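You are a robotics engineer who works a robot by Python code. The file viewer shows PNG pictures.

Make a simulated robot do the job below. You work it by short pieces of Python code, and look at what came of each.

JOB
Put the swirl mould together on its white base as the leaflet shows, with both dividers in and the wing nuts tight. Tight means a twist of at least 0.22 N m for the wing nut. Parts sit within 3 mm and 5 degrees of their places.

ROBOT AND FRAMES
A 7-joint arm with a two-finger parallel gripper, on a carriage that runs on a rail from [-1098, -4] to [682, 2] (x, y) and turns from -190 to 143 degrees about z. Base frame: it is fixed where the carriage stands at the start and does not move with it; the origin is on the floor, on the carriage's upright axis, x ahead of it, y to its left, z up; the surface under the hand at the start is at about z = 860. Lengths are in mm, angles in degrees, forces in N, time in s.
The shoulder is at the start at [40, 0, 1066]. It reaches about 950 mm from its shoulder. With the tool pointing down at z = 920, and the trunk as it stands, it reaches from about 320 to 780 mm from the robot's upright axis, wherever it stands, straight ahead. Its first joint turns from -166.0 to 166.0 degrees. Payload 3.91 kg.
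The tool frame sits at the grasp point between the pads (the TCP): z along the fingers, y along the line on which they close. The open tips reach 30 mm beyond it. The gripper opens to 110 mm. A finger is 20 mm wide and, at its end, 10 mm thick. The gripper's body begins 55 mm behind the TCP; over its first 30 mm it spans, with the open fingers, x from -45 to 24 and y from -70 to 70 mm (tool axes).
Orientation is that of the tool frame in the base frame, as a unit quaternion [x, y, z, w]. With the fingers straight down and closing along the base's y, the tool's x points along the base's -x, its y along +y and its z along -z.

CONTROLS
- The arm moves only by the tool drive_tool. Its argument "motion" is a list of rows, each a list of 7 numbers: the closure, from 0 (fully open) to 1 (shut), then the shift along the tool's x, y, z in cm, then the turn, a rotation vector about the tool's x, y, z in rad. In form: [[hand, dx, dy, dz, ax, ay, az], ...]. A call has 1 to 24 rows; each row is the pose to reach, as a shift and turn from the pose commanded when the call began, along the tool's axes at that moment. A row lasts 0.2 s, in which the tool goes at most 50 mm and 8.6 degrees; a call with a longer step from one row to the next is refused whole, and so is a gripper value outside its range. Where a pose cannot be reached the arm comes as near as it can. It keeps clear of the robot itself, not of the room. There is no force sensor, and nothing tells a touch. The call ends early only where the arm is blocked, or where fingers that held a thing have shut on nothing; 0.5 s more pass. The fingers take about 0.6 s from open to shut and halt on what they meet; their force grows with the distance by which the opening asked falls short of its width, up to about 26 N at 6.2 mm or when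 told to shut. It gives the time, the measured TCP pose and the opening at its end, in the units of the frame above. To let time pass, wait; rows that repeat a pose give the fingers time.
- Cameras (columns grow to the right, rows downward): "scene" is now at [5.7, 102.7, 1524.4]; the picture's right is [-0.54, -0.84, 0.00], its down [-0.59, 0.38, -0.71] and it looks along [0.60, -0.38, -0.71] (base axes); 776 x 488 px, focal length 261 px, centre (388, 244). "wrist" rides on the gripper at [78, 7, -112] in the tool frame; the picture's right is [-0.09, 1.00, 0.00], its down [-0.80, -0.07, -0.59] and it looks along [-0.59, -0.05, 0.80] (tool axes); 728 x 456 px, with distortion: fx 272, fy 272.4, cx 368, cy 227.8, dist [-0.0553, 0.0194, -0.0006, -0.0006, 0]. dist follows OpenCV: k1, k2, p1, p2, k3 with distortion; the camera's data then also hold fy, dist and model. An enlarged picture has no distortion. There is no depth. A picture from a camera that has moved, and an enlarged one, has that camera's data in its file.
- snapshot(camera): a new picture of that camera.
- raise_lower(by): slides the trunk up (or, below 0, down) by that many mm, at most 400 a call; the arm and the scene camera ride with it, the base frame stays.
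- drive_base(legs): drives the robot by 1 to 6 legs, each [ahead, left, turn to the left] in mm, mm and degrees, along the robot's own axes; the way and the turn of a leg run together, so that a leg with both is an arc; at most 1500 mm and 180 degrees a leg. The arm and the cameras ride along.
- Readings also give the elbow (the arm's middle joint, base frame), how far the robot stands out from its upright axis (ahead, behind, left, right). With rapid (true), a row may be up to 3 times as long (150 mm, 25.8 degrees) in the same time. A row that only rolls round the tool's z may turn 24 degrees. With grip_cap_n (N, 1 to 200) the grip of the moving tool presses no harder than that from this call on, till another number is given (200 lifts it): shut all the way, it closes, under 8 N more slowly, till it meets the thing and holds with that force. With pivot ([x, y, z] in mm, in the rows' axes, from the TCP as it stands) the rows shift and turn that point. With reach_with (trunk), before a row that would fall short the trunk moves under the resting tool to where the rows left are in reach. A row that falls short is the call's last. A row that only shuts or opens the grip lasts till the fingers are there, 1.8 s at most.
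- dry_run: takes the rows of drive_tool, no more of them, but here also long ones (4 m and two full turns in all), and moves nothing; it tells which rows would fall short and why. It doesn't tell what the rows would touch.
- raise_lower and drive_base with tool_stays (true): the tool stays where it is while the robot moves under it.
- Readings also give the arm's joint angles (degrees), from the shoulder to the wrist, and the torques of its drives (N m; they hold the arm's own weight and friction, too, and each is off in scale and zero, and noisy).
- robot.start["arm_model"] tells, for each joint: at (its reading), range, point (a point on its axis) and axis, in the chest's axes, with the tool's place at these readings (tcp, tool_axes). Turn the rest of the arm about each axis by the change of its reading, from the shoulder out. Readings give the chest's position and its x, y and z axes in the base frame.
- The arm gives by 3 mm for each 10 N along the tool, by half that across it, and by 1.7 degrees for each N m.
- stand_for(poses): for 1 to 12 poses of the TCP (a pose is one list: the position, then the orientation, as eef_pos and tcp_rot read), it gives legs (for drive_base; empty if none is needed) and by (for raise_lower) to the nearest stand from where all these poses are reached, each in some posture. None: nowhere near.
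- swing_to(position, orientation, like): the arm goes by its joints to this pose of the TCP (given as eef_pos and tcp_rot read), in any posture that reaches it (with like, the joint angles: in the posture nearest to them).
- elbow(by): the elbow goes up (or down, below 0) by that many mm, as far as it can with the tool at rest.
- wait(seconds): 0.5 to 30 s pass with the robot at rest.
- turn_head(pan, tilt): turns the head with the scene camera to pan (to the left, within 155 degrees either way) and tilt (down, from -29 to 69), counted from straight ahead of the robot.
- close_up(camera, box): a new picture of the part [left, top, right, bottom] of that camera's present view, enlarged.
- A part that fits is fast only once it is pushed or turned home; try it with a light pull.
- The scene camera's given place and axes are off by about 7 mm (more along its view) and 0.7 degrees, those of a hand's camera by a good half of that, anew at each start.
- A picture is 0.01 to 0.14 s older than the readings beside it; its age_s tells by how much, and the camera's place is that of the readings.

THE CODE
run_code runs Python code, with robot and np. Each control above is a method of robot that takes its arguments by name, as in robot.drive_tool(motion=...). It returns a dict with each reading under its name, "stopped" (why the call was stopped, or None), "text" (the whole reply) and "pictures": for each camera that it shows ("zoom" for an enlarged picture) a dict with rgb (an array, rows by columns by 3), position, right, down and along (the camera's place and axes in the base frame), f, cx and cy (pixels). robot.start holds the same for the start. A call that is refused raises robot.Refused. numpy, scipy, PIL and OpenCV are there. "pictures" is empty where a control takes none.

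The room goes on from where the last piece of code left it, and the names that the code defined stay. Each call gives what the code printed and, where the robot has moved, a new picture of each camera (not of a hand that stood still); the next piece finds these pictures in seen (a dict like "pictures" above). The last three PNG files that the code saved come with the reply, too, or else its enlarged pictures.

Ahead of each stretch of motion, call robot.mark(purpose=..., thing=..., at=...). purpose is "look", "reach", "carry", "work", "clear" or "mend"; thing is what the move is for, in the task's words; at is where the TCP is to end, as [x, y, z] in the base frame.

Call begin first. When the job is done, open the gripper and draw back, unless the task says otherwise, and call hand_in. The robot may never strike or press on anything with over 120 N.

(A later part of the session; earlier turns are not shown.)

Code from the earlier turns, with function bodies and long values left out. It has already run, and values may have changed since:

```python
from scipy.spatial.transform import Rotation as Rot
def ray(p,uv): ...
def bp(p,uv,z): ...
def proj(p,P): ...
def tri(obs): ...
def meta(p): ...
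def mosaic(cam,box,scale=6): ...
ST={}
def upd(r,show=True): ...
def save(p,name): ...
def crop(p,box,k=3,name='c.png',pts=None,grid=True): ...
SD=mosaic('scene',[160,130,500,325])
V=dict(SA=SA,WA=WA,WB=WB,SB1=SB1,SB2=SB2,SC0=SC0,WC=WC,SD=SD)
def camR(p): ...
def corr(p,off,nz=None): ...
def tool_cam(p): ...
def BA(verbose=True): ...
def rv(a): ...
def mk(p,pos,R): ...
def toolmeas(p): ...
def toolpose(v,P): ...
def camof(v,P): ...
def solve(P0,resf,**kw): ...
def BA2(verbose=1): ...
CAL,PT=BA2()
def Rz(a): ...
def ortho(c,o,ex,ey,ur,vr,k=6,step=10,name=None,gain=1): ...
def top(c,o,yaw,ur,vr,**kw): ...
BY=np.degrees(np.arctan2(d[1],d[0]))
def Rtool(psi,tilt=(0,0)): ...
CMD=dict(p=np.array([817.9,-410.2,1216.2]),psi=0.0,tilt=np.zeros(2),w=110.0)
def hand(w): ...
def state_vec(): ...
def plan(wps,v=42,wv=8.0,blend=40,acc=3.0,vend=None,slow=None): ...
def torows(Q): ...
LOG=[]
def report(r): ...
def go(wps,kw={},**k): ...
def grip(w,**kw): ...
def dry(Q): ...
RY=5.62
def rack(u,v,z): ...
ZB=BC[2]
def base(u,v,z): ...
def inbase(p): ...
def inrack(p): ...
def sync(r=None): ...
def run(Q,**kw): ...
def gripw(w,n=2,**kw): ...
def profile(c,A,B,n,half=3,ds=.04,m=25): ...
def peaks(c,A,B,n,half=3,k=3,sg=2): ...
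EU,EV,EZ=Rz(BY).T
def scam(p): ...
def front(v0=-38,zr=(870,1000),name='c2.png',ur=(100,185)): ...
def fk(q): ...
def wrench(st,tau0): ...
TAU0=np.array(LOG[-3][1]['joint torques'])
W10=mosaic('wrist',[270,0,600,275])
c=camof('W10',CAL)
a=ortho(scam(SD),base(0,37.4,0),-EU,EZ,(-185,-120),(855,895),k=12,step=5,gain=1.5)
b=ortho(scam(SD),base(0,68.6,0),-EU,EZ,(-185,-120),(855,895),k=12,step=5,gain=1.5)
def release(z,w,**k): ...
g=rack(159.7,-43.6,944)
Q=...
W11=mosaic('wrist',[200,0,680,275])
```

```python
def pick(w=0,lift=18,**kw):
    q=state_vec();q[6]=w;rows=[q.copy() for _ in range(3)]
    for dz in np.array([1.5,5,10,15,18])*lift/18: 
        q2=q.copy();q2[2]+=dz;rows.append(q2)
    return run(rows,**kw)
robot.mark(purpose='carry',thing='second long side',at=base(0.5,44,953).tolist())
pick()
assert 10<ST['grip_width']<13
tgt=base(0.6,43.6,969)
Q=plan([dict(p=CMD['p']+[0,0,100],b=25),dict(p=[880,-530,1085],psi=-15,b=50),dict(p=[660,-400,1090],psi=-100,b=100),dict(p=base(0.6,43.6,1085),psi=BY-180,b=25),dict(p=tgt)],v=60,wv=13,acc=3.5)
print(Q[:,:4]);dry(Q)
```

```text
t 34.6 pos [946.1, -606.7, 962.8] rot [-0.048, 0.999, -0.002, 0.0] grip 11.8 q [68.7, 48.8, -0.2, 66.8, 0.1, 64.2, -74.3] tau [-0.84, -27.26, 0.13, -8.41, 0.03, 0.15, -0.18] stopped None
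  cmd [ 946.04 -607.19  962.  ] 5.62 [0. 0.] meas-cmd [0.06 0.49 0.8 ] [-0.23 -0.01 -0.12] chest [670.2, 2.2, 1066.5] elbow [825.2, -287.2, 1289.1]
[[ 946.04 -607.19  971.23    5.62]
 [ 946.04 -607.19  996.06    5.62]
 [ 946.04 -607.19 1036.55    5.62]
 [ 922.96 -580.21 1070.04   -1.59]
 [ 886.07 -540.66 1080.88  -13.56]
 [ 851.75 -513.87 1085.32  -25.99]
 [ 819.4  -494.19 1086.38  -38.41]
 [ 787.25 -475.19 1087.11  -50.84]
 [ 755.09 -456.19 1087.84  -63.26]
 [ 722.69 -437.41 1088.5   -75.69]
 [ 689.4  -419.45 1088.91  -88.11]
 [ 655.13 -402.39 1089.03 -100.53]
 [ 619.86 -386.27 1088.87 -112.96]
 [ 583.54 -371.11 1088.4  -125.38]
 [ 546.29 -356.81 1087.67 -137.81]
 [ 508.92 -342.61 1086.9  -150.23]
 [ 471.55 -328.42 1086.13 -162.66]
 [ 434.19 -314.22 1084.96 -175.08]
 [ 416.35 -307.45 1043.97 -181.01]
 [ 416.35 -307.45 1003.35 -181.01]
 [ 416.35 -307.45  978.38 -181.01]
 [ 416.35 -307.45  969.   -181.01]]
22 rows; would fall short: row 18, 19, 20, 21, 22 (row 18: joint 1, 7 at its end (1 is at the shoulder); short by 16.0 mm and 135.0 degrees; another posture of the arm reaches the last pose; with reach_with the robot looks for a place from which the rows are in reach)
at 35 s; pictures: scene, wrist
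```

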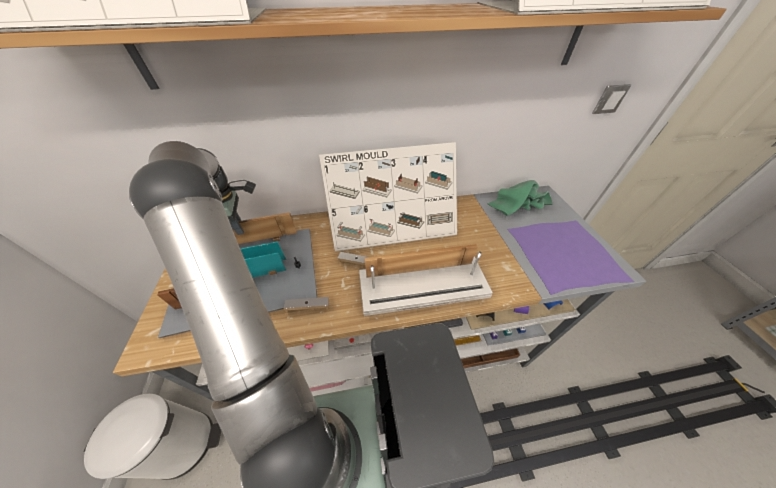

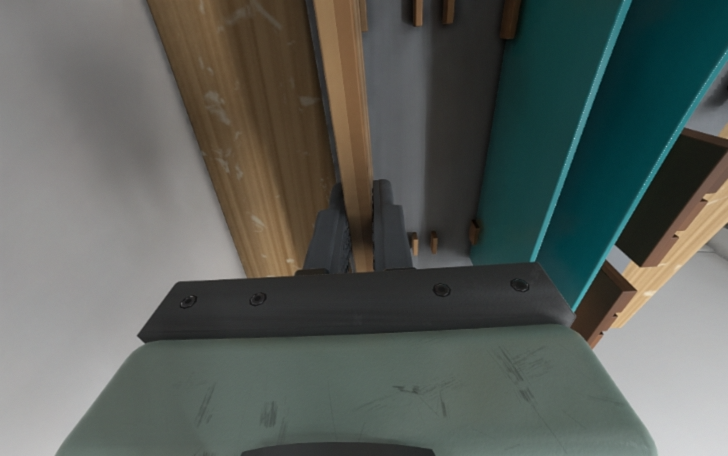

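```python
def torows(Q):
    Rc=Rtool(CMD['psi'],CMD['tilt']);out=[]
    for q in Q:
        a=Rot.from_matrix(Rc.T@Rtool(q[3],q[4:6])).as_rotvec();n=np.linalg.norm(a)
        want=np.array([0,0,-np.radians(q[3]-CMD['psi'])])
        if n>1e-9: a=min((a+k*2*np.pi*a/n for k in(-1,0,1)),key=lambda b:np.linalg.norm(b-want))
        out.append([hand(q[6])]+(Rc.T@(q[:3]-CMD['p'])/10).tolist()+a.tolist())
    return out
def dry(Q):
    Q=np.atleast_2d(Q);i=np.unique(np.linspace(0,len(Q)-1,min(len(Q),24)).round().astype(int));t=robot.dry_run(motion=torows(Q[i]))['text'];print(len(Q),'rows;',t);return t.startswith('every row')
if dry(Q):
    run(Q,rapid=True)
    TAU0=np.array(ST['joint torques'])
    W12=mosaic('wrist',[100,0,640,275]);V['W12']=W12
    c=camof('W12',CAL);print(inbase(c['position']),inbase(toolpose('W12',CAL)[0]))
    top(c,base(0,0,ZB),BY,(-135,100),(-100,85),k=7,name='c3.png')
    for v0 in (-37.4,37.4,68.6):
        for u in (80,35,-5,-100): print(v0,u,peaks(c,base(u-5,v0,ZB),base(u+5,v0,ZB),EV))
    S12=front(50)
```

```text
22 rows; every row is in reach
t 39.4 pos [418.2, -306.6, 968.9] rot [1.0, -0.01, 0.001, 0.0] grip 11.8 q [98.5, 23.1, -41.2, 119.5, 21.6, 44.9, 28.0] tau [-0.61, -15.83, -2.72, -6.69, 0.01, 0.07, -0.08] stopped None
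  cmd [ 416.35 -307.45  969.  ] -181.01 [0. 0.] meas-cmd [ 1.85  0.85 -0.1 ] [-0.   -0.11 -0.13] chest [670.1, 2.2, 1066.2] elbow [658.1, -167.0, 1405.8]
[  82.02   33.7  1079.14] [  2.42  44.56 968.52]
-37.4 80 [(0.24, 358), (-0.24, 168), (0.87, 137)]
-37.4 35 [(0.25, 276), (-0.24, 118), (0.88, 115)]
-37.4 -5 [(0.24, 220), (0.88, 90), (-0.81, 71)]
-37.4 -100 [(0.29, 237), (0.91, 121), (-0.81, 95)]
37.4 80 [(1.41, 283), (0.8, 270), (0.53, 157)]
37.4 35 [(0.82, 258), (1.52, 252), (0.53, 160)]
37.4 -5 [(0.86, 229), (1.62, 228), (0.55, 132)]
37.4 -100 [(-0.71, 24), (-2.36, 18), (-1.12, 17)]
68.6 80 [(0.83, 559), (-0.11, 101), (0.32, 42)]
68.6 35 [(0.85, 584), (-0.02, 102), (0.53, 44)]
68.6 -5 [(0.88, 548), (0.04, 121), (0.55, 50)]
68.6 -100 [(0.69, 445), (-0.45, 135), (1.39, 65)]
at 39 s; pictures: scene, wrist, c3.png, c1.png, c2.png
```

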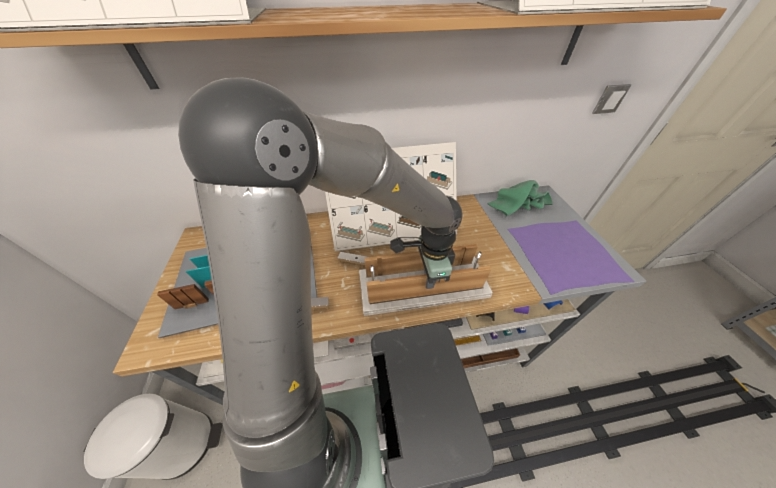

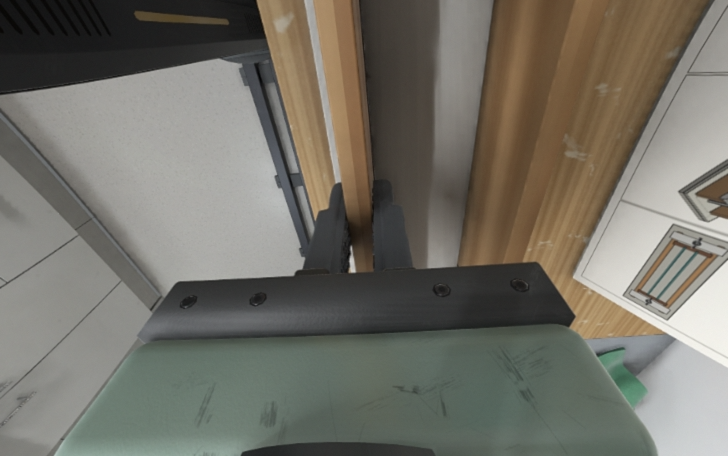

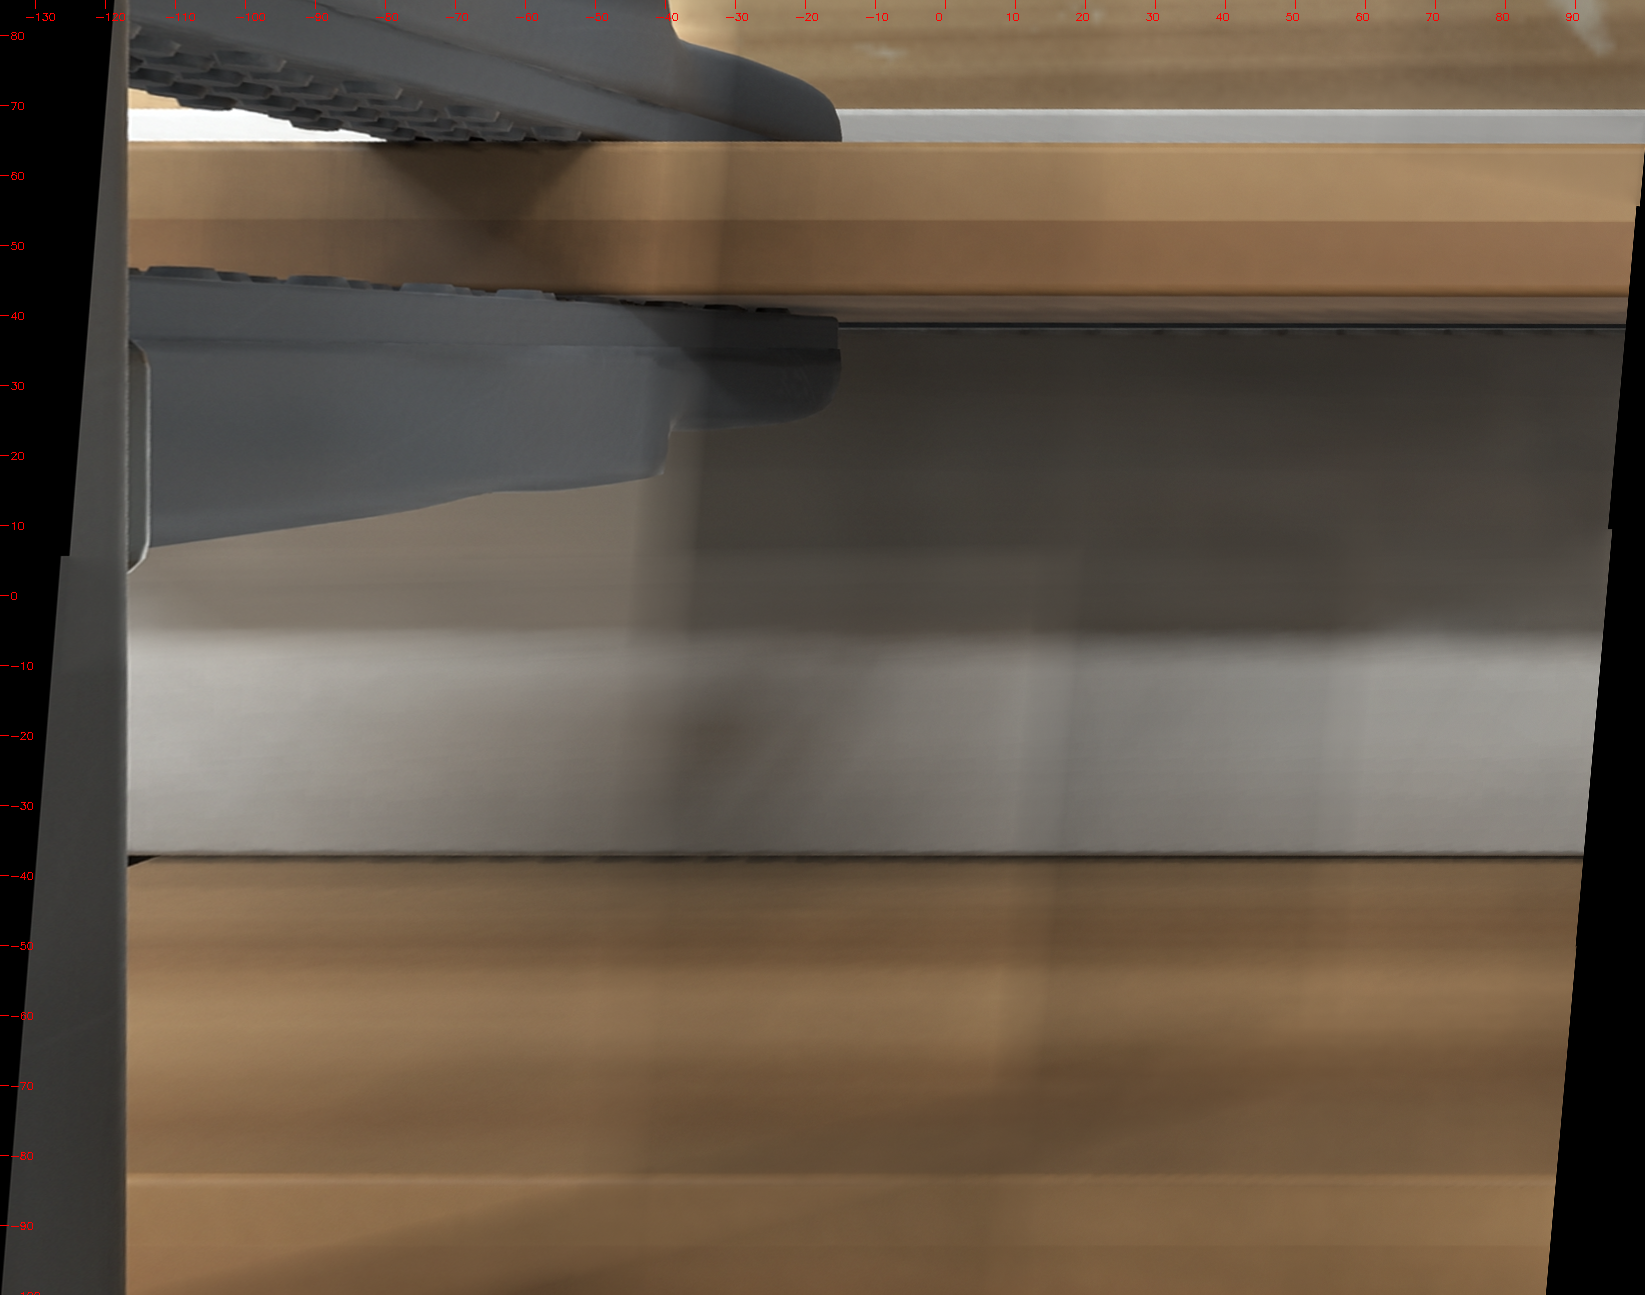

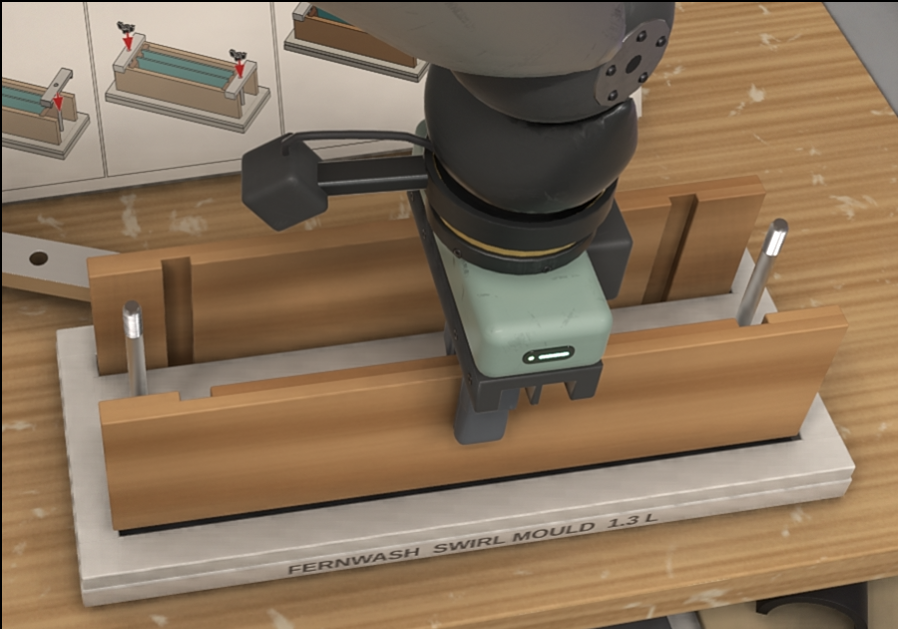

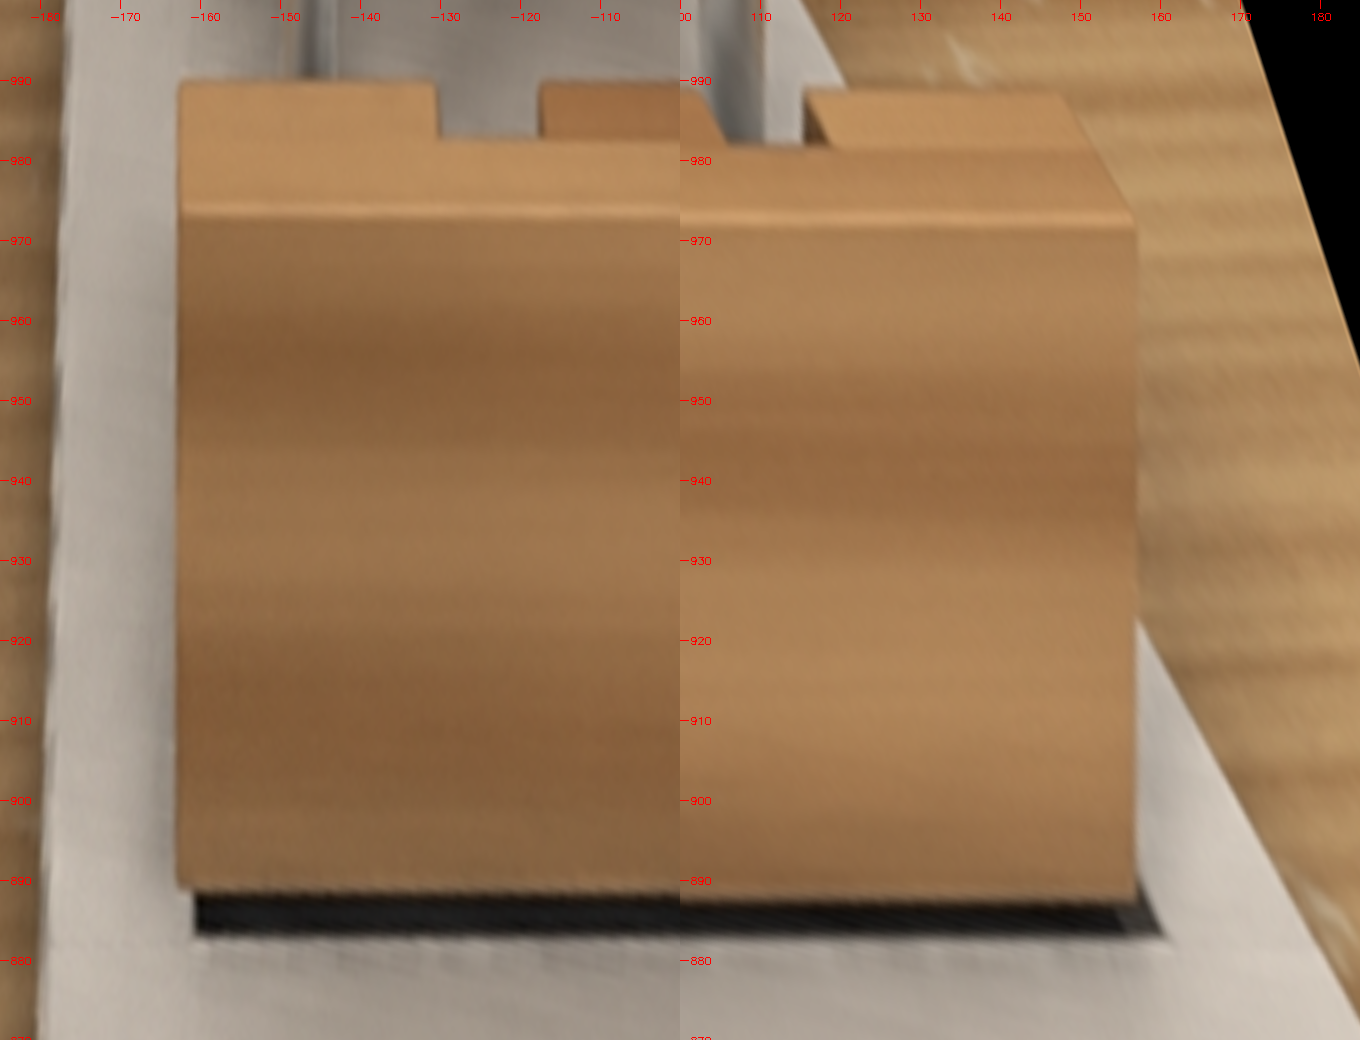

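```python
p1=CMD['p']+EU*(-2.9+.25)-EV*.15
go([dict(p=p1+[0,0,-3],psi=BY-180+.1,tilt=[0,.2])],v=3,acc=1.5)
S13=front(50);cs=scam(S13)
print('ends',peaks(cs,base(160,50,892),base(160,50,905),EU),peaks(cs,base(-160,50,894),base(-160,50,905),EU))
print('base ends',peaks(cs,base(179,20,ZB),base(179,60,ZB),EU),peaks(cs,base(-179,40,ZB),base(-179,60,ZB),EU))
cs=scam(S12);print('before',peaks(cs,base(160,50,892),base(160,50,905),EU,half=4),peaks(cs,base(-160,50,894),base(-160,50,905),EU,half=4))
W13=mosaic('wrist',[300,0,420,200]);V['W13']=W13;c=camof('W13',CAL)
for u in (80,35,-5): print(u,peaks(c,base(u-5,37.4,ZB),base(u+5,37.4,ZB),EV))
```

```text
t 40.5 pos [414.5, -307.7, 965.9] rot [1.0, -0.011, 0.001, 0.001] grip 11.8 q [99.3, 23.8, -40.9, 119.0, 22.2, 44.8, 27.2] tau [-0.25, -15.33, -2.73, -6.53, 0.12, 0.03, -0.12] stopped None
  cmd [ 413.7  -307.55  966.  ] -180.91 [0.  0.2] meas-cmd [ 0.8  -0.15 -0.1 ] [-0.12 -0.31 -0.35] chest [670.1, 2.2, 1066.2] elbow [653.3, -170.5, 1402.1]
ends [(0.9, 162), (-0.67, 127), (2.84, 18)] [(-0.58, 82), (-2.84, 5), (2.09, 1)]
base ends [(1.02, 127), (-0.15, 61), (2.07, 12)] [(0.31, 157), (-0.83, 19), (1.54, 9)]
before [(3.18, 96), (2.28, 17), (-1.72, 3)] [(3.08, 85), (-2.59, 9), (-0.57, 8)]
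80 [(-0.22, 314), (-0.46, 229), (-0.68, 108)]
35 [(-0.03, 357), (-0.32, 293), (-0.59, 117)]
-5 [(0.07, 352), (-0.26, 280), (-0.56, 131)]
at 40 s; pictures: scene, wrist, c1.png, c2.png
```

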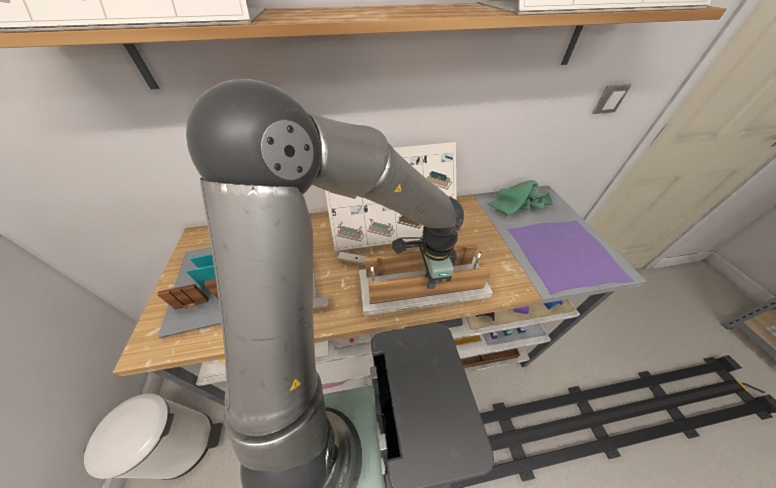

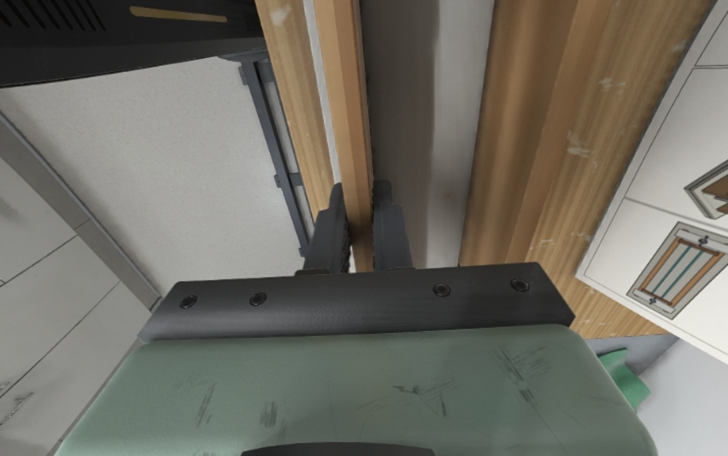

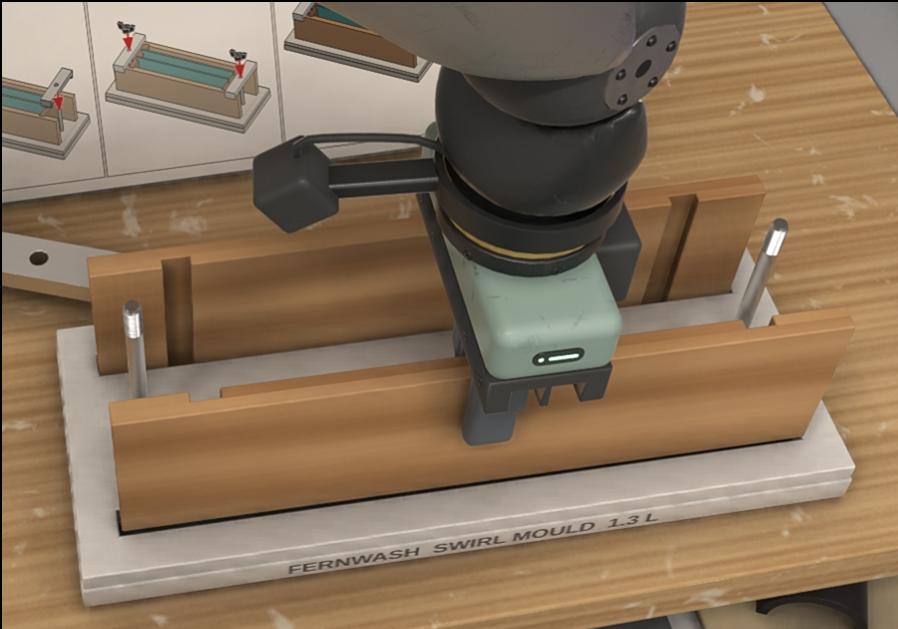

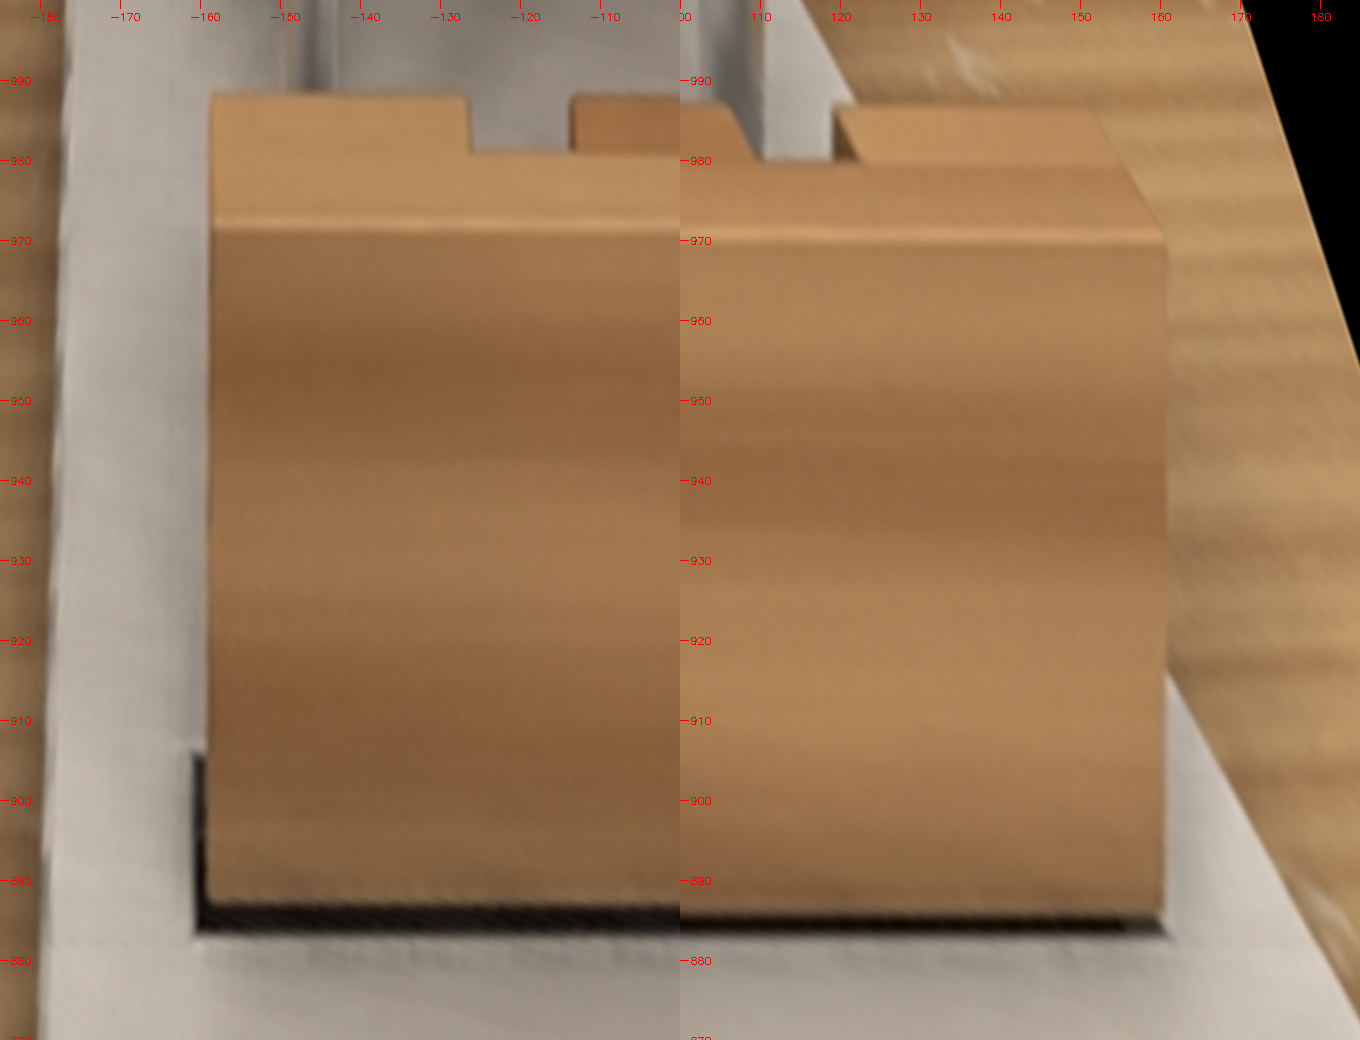

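```python
p1=CMD['p']+EU*.75+EV*.3
TAU0=np.mean([l[1]['joint torques'] for l in LOG[-2:]],0)
go([dict(p=p1+[0,0,-1.5],b=.7),dict(p=p1+[0,0,-9.5])],v=2.5,acc=1.5)
wr=wrench(ST,TAU0);print(wr)
S14=front(50);cs=scam(S14)
print('tops',peaks(cs,base(135,38,963),base(140,38,963),EZ,half=5),peaks(cs,base(-140,38,963),base(-150,38,963),EZ,half=5))
```

```text
t 42.1 pos [415.0, -306.4, 955.6] rot [1.0, -0.009, -0.001, 0.0] grip 11.8 q [99.7, 24.8, -40.3, 119.8, 23.1, 43.1, 26.5] tau [-0.26, -16.23, -3.16, -6.72, 0.06, -0.05, -0.12] stopped None
  cmd [ 414.46 -307.27  956.5 ] -180.91 [0.  0.2] meas-cmd [ 0.54  0.87 -0.9 ] [ 0.   -0.09 -0.12] chest [670.2, 2.2, 1066.2] elbow [654.5, -175.6, 1398.6]
[-0.36 -1.19 -1.33  0.3  -0.16 -0.02]
tops [(-4.68, 35), (1.81, 3), (0.29, 3)] [(-4.01, 22), (4.49, 17), (-2.72, 8)]
at 42 s; pictures: scene, wrist, c1.png, c2.png
```

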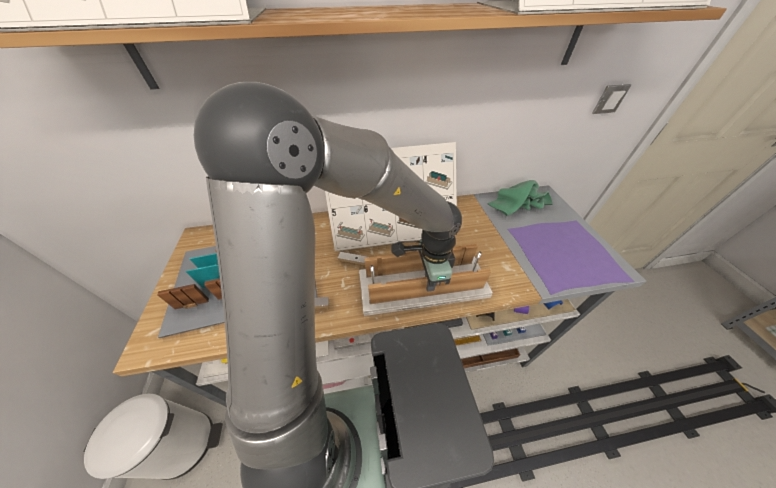

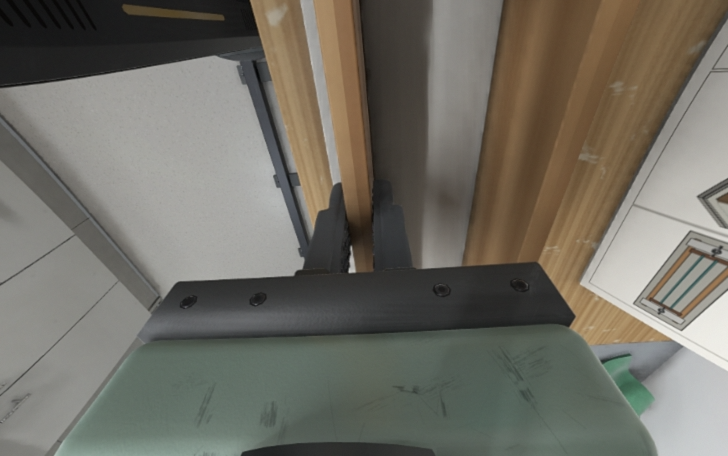

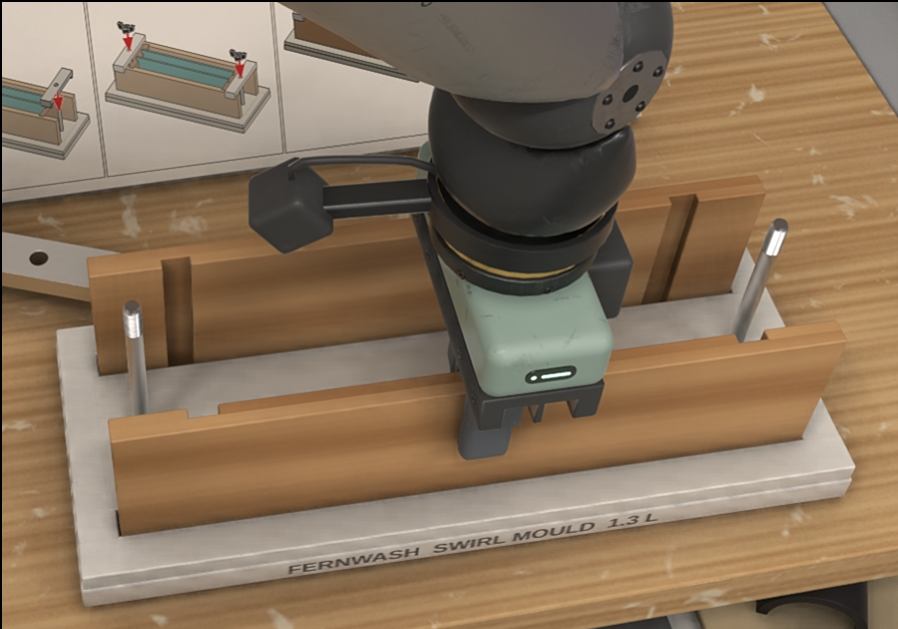

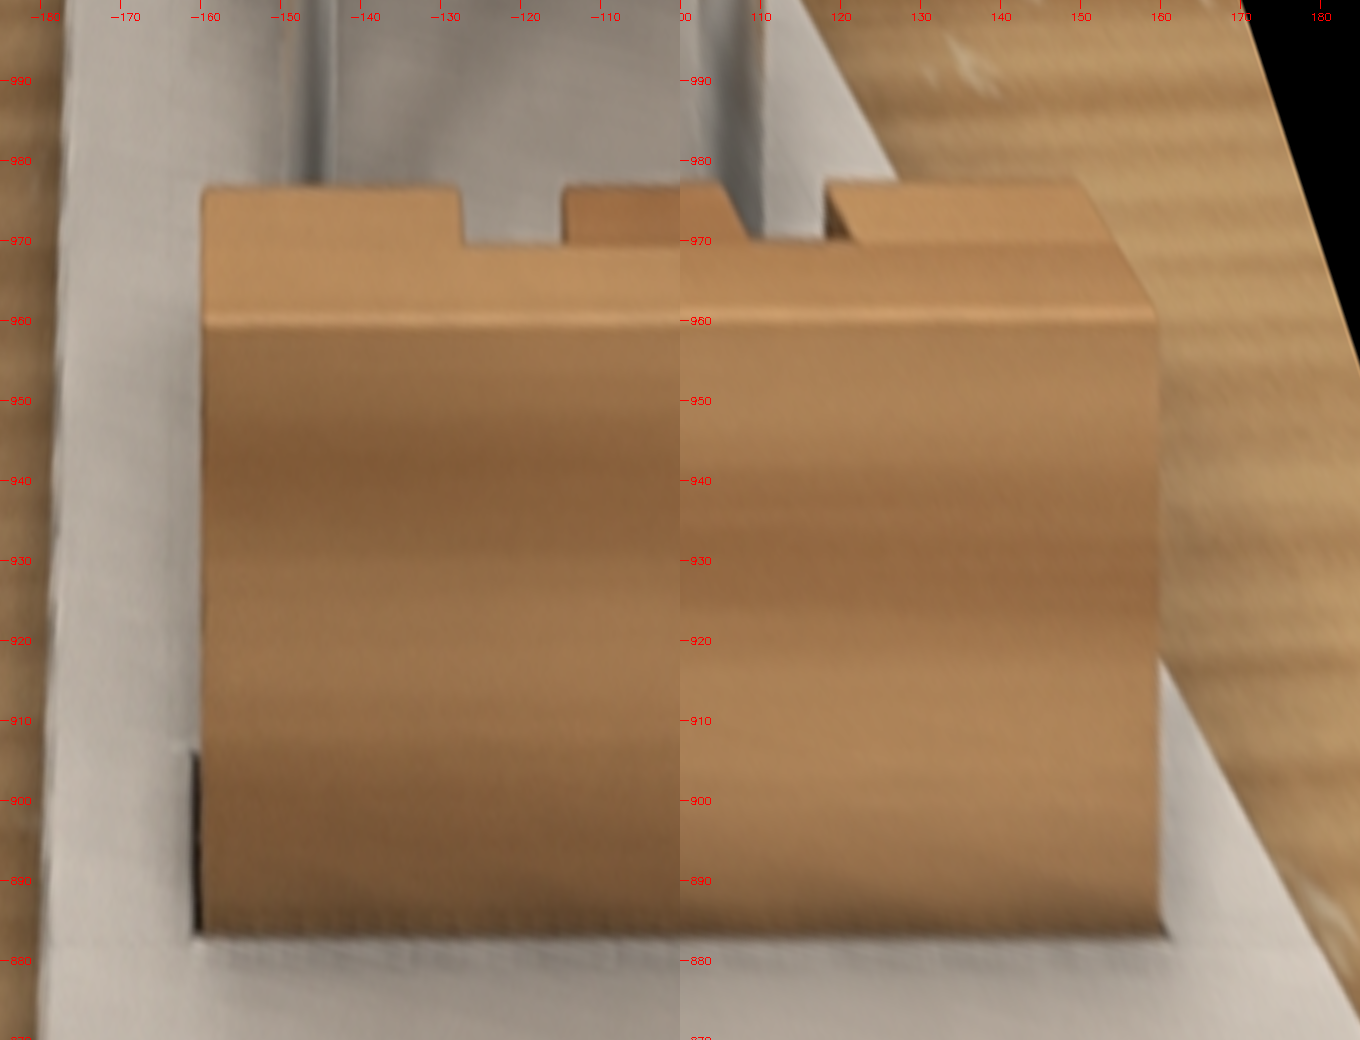

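```python
def press(zp,zr,w):
    """press down to zp, ease to zr, open to w"""
    q=state_vec();z0=q[2];rows=[]
    n=max(1,int(np.ceil((z0-zp)/2.5)))
    for z in np.linspace(z0,zp,n+1)[1:]: a=q.copy();a[2]=z;rows.append(a)
    run(rows);print('pressed',wrench(ST,TAU0))
def letgo(zr,w):
    q=state_vec();q[2]=zr;q1=q.copy();q1[6]=w;return run([q,q1])
robot.mark(purpose='work',thing='second long side',at=base(0,44,954).tolist())
press(949.5,954,36)
S15=front(50)
robot.mark(purpose='clear',thing='second long side',at=base(0,44,1050).tolist())
letgo(954,36)
g=rack(184.2-22,150.6,945.4)
robot.mark(purpose='reach',thing='first end plate',at=g.tolist())
Q=plan([dict(p=np.r_[CMD['p'][:2],1055],tilt=[0,0],b=35),dict(p=[700,-385,1055],psi=-177,b=100),dict(p=g+[0,0,100],psi=RY-180,b=40),dict(p=g)],v=46)
if dry(Q): run(Q)
W15=mosaic('wrist',[240,0,600,275]);V['W15']=W15
top(camof('W15',CAL),rack(0,0,940.35),RY,(120,255),(95,185),k=10,name='c3.png')
print(inrack(toolpose('W15',CAL)[0]))
S16=front(50)
```

```text
t 42.8 pos [415.5, -306.9, 954.8] rot [1.0, -0.009, 0.0, 0.0] grip 11.8 q [99.9, 25.1, -40.1, 119.5, 23.4, 43.2, 26.3] tau [0.0, -9.66, -2.45, -3.89, -0.12, -0.93, -0.2] stopped None
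  cmd [ 414.46 -307.27  949.5 ] -180.91 [0.  0.2] meas-cmd [1.04 0.37 5.3 ] [-0.   -0.2  -0.12] chest [672.7, 1.1, 1066.1] elbow [653.3, -177.0, 1397.1]
pressed [ 3.9   1.03 17.1   0.04 -0.17 -0.09]
t 43.5 pos [414.1, -307.8, 954.2] rot [1.0, -0.009, 0.0, -0.001] grip 35.8 q [100.0, 25.2, -40.1, 119.5, 23.4, 43.1, 26.1] tau [-0.92, -15.44, -2.79, -5.27, 0.07, -0.05, -0.15] stopped None
  cmd [ 414.46 -307.27  954.  ] -180.91 [0.  0.2] meas-cmd [-0.36 -0.53  0.2 ] [ 0.11 -0.2  -0.12] chest [670.8, 2.3, 1066.5] elbow [652.9, -180.3, 1397.4]
19 rows; every row is in reach
t 47.8 pos [929.9, -413.6, 946.6] rot [0.999, 0.049, 0.0, 0.001] grip 35.8 q [47.7, 26.8, -17.8, 112.1, 11.7, 42.6, 101.9] tau [-0.51, -18.87, -1.12, -5.97, 0.02, -0.03, -0.07] stopped None
  cmd [ 929.51 -413.67  945.4 ] -174.38 [0. 0.] meas-cmd [0.39 0.07 1.2 ] [-0.11 -0.01 -0.  ] chest [670.8, 2.2, 1066.9] elbow [840.0, -154.5, 1386.8]
[162.24 151.14 945.75]
at 48 s; pictures: scene, wrist, c3.png, c1.png, c2.png
```

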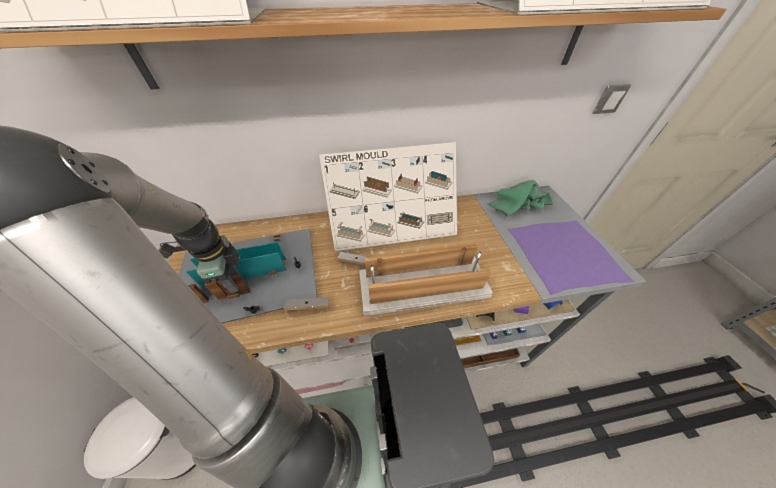

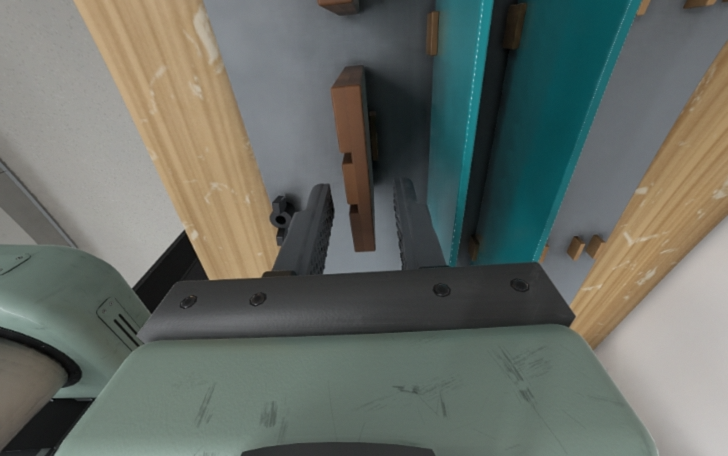

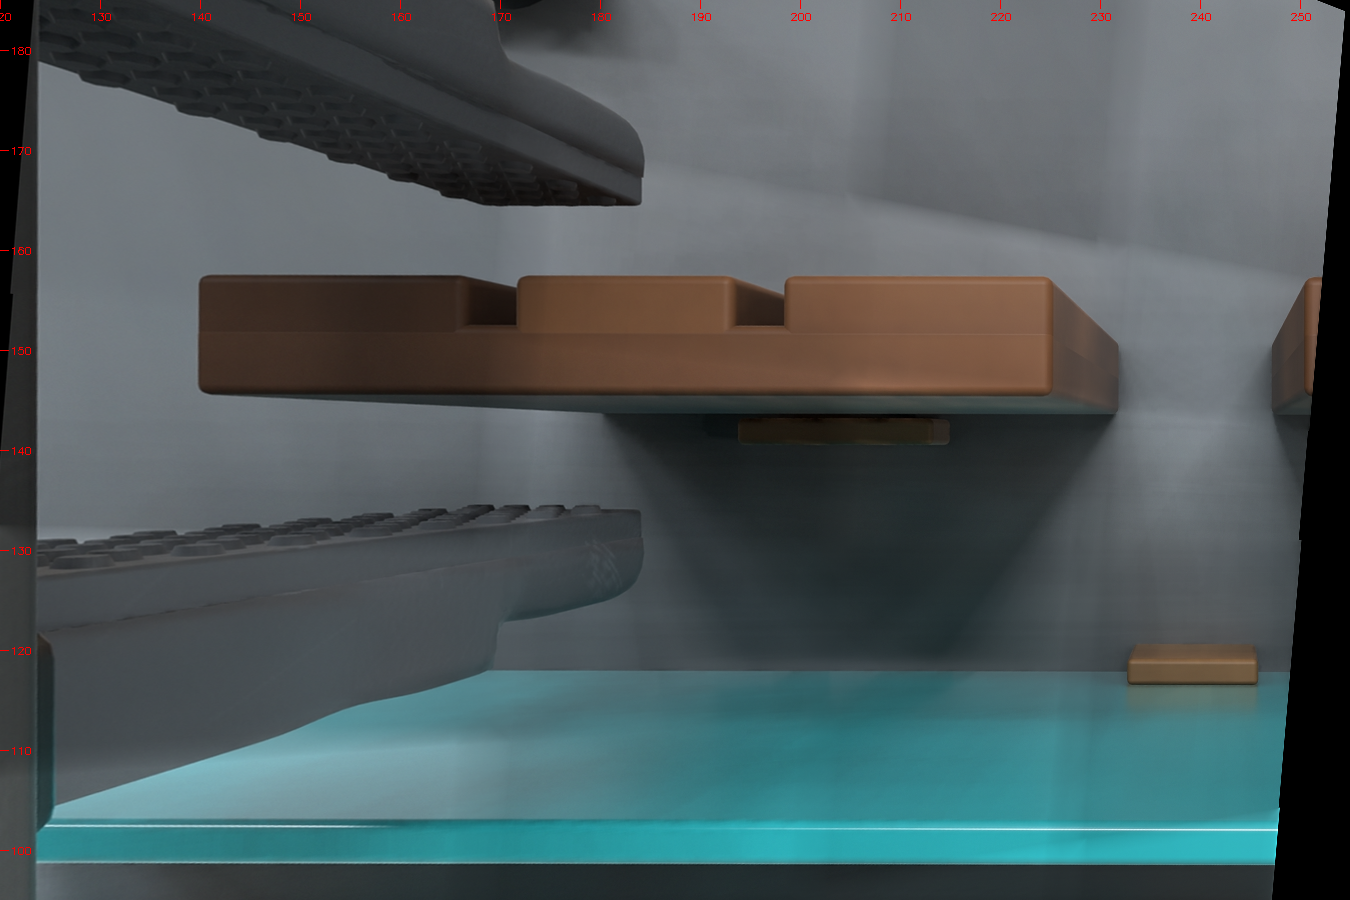

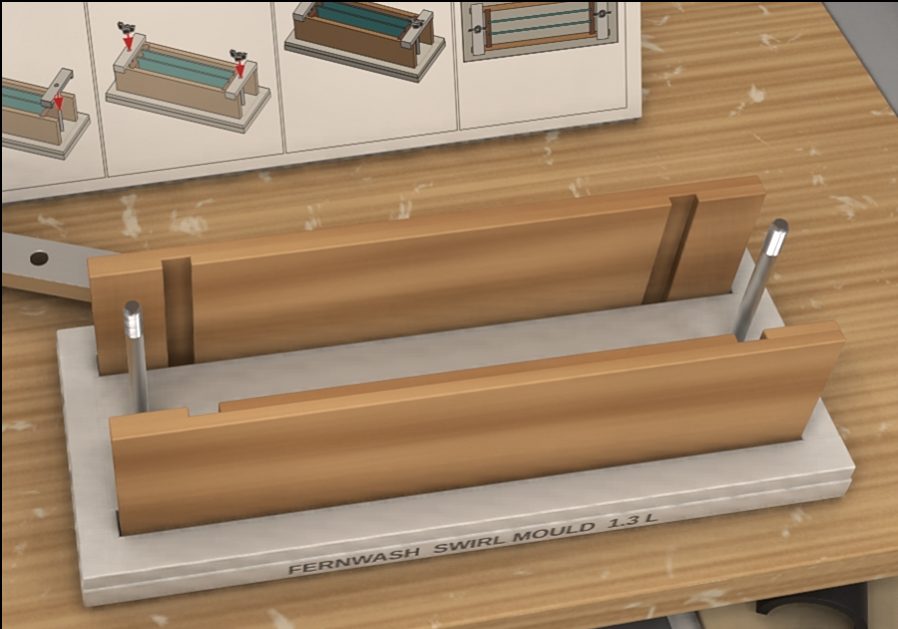

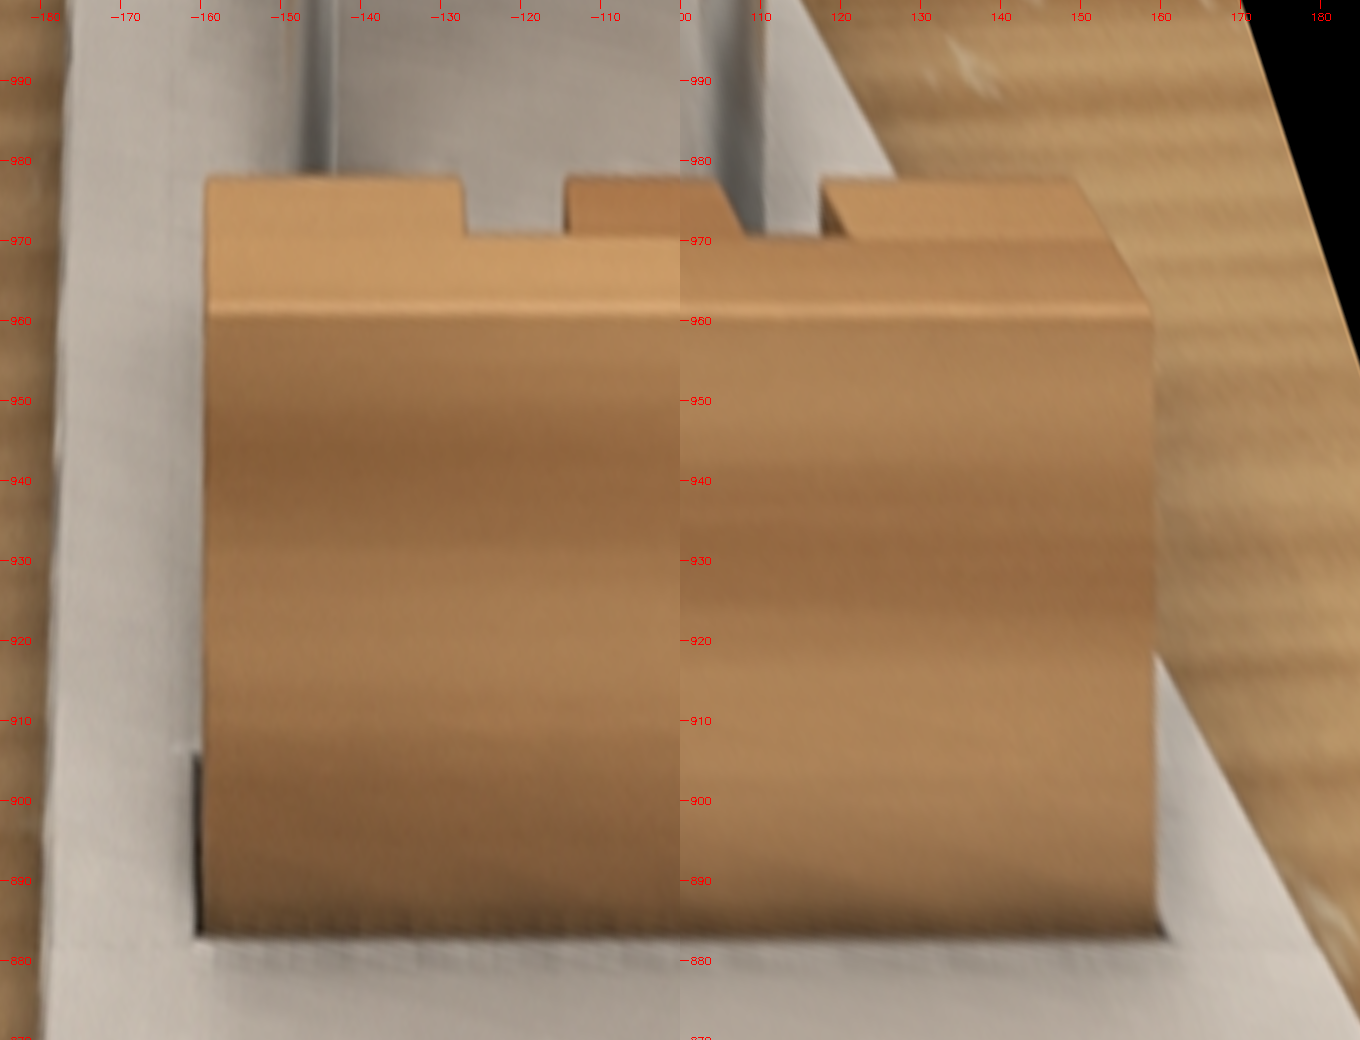

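```python
robot.mark(purpose='carry',thing='first end plate',at=base(120,-21.9,965).tolist())
pick()
assert 10<ST['grip_width']<13
tgt=base(120,-21.9,1045.5)
Q=plan([dict(p=CMD['p']+[0,0,110],b=50),dict(p=base(120,-21.9,1092),psi=BY-90,b=14),dict(p=tgt)],v=46,wv=8.2,acc=3)
Q=np.vstack([Q,Q[-1:]]);print(Q[-7:,:4])
if dry(Q): run(Q)
TAU0=np.array(ST['joint torques'])
W17=mosaic('wrist',[240,0,480,275]);V['W17']=W17;c=camof('W17',CAL)
print(inbase(c['position']),inbase(toolpose('W17',CAL)[0]))
top(c,base(0,0,960.2),BY,(85,170),(-60,60),k=10,name='c3.png',gain=1.3)
S17=mosaic('scene',[330,190,460,320]);save(S17,'c1.png')
```

```text
t 49.9 pos [929.5, -413.2, 963.6] rot [0.999, 0.049, 0.0, 0.002] grip 11.4 q [47.0, 25.0, -18.6, 111.5, 10.8, 45.0, 102.7] tau [-0.87, -17.38, -1.41, -6.32, 0.05, 0.08, -0.18] stopped None
  cmd [ 929.51 -413.67  963.4 ] -174.38 [0. 0.] meas-cmd [-0.01  0.47  0.2 ] [-0.23 -0.01 -0.  ] chest [670.8, 2.3, 1066.9] elbow [831.8, -149.7, 1396.9]
[[ 636.68 -385.03 1087.19 -112.56]
 [ 598.34 -381.28 1089.   -104.47]
 [ 560.   -377.53 1090.8   -96.38]
 [ 534.58 -375.05 1077.13  -91.01]
 [ 534.58 -375.05 1053.86  -91.01]
 [ 534.58 -375.05 1045.5   -91.01]
 [ 534.58 -375.05 1045.5   -91.01]]
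17 rows; every row is in reach
t 53.6 pos [533.8, -374.1, 1046.2] rot [0.713, 0.701, 0.001, 0.002] grip 11.4 q [85.3, 11.8, -33.6, 116.2, 8.3, 54.1, -32.2] tau [-0.58, -12.9, -1.72, -7.55, 0.05, 0.11, -0.15] stopped None
  cmd [ 534.58 -375.05 1045.5 ] -91.01 [0. 0.] meas-cmd [-0.78  0.95  0.7 ] [-0.08 -0.24  0.04] chest [670.7, 2.2, 1066.4] elbow [698.3, -105.0, 1433.5]
[ 128.98   58.81 1156.29] [ 118.84  -21.19 1045.89]
at 54 s; pictures: scene, wrist, c3.png, c1.png
```

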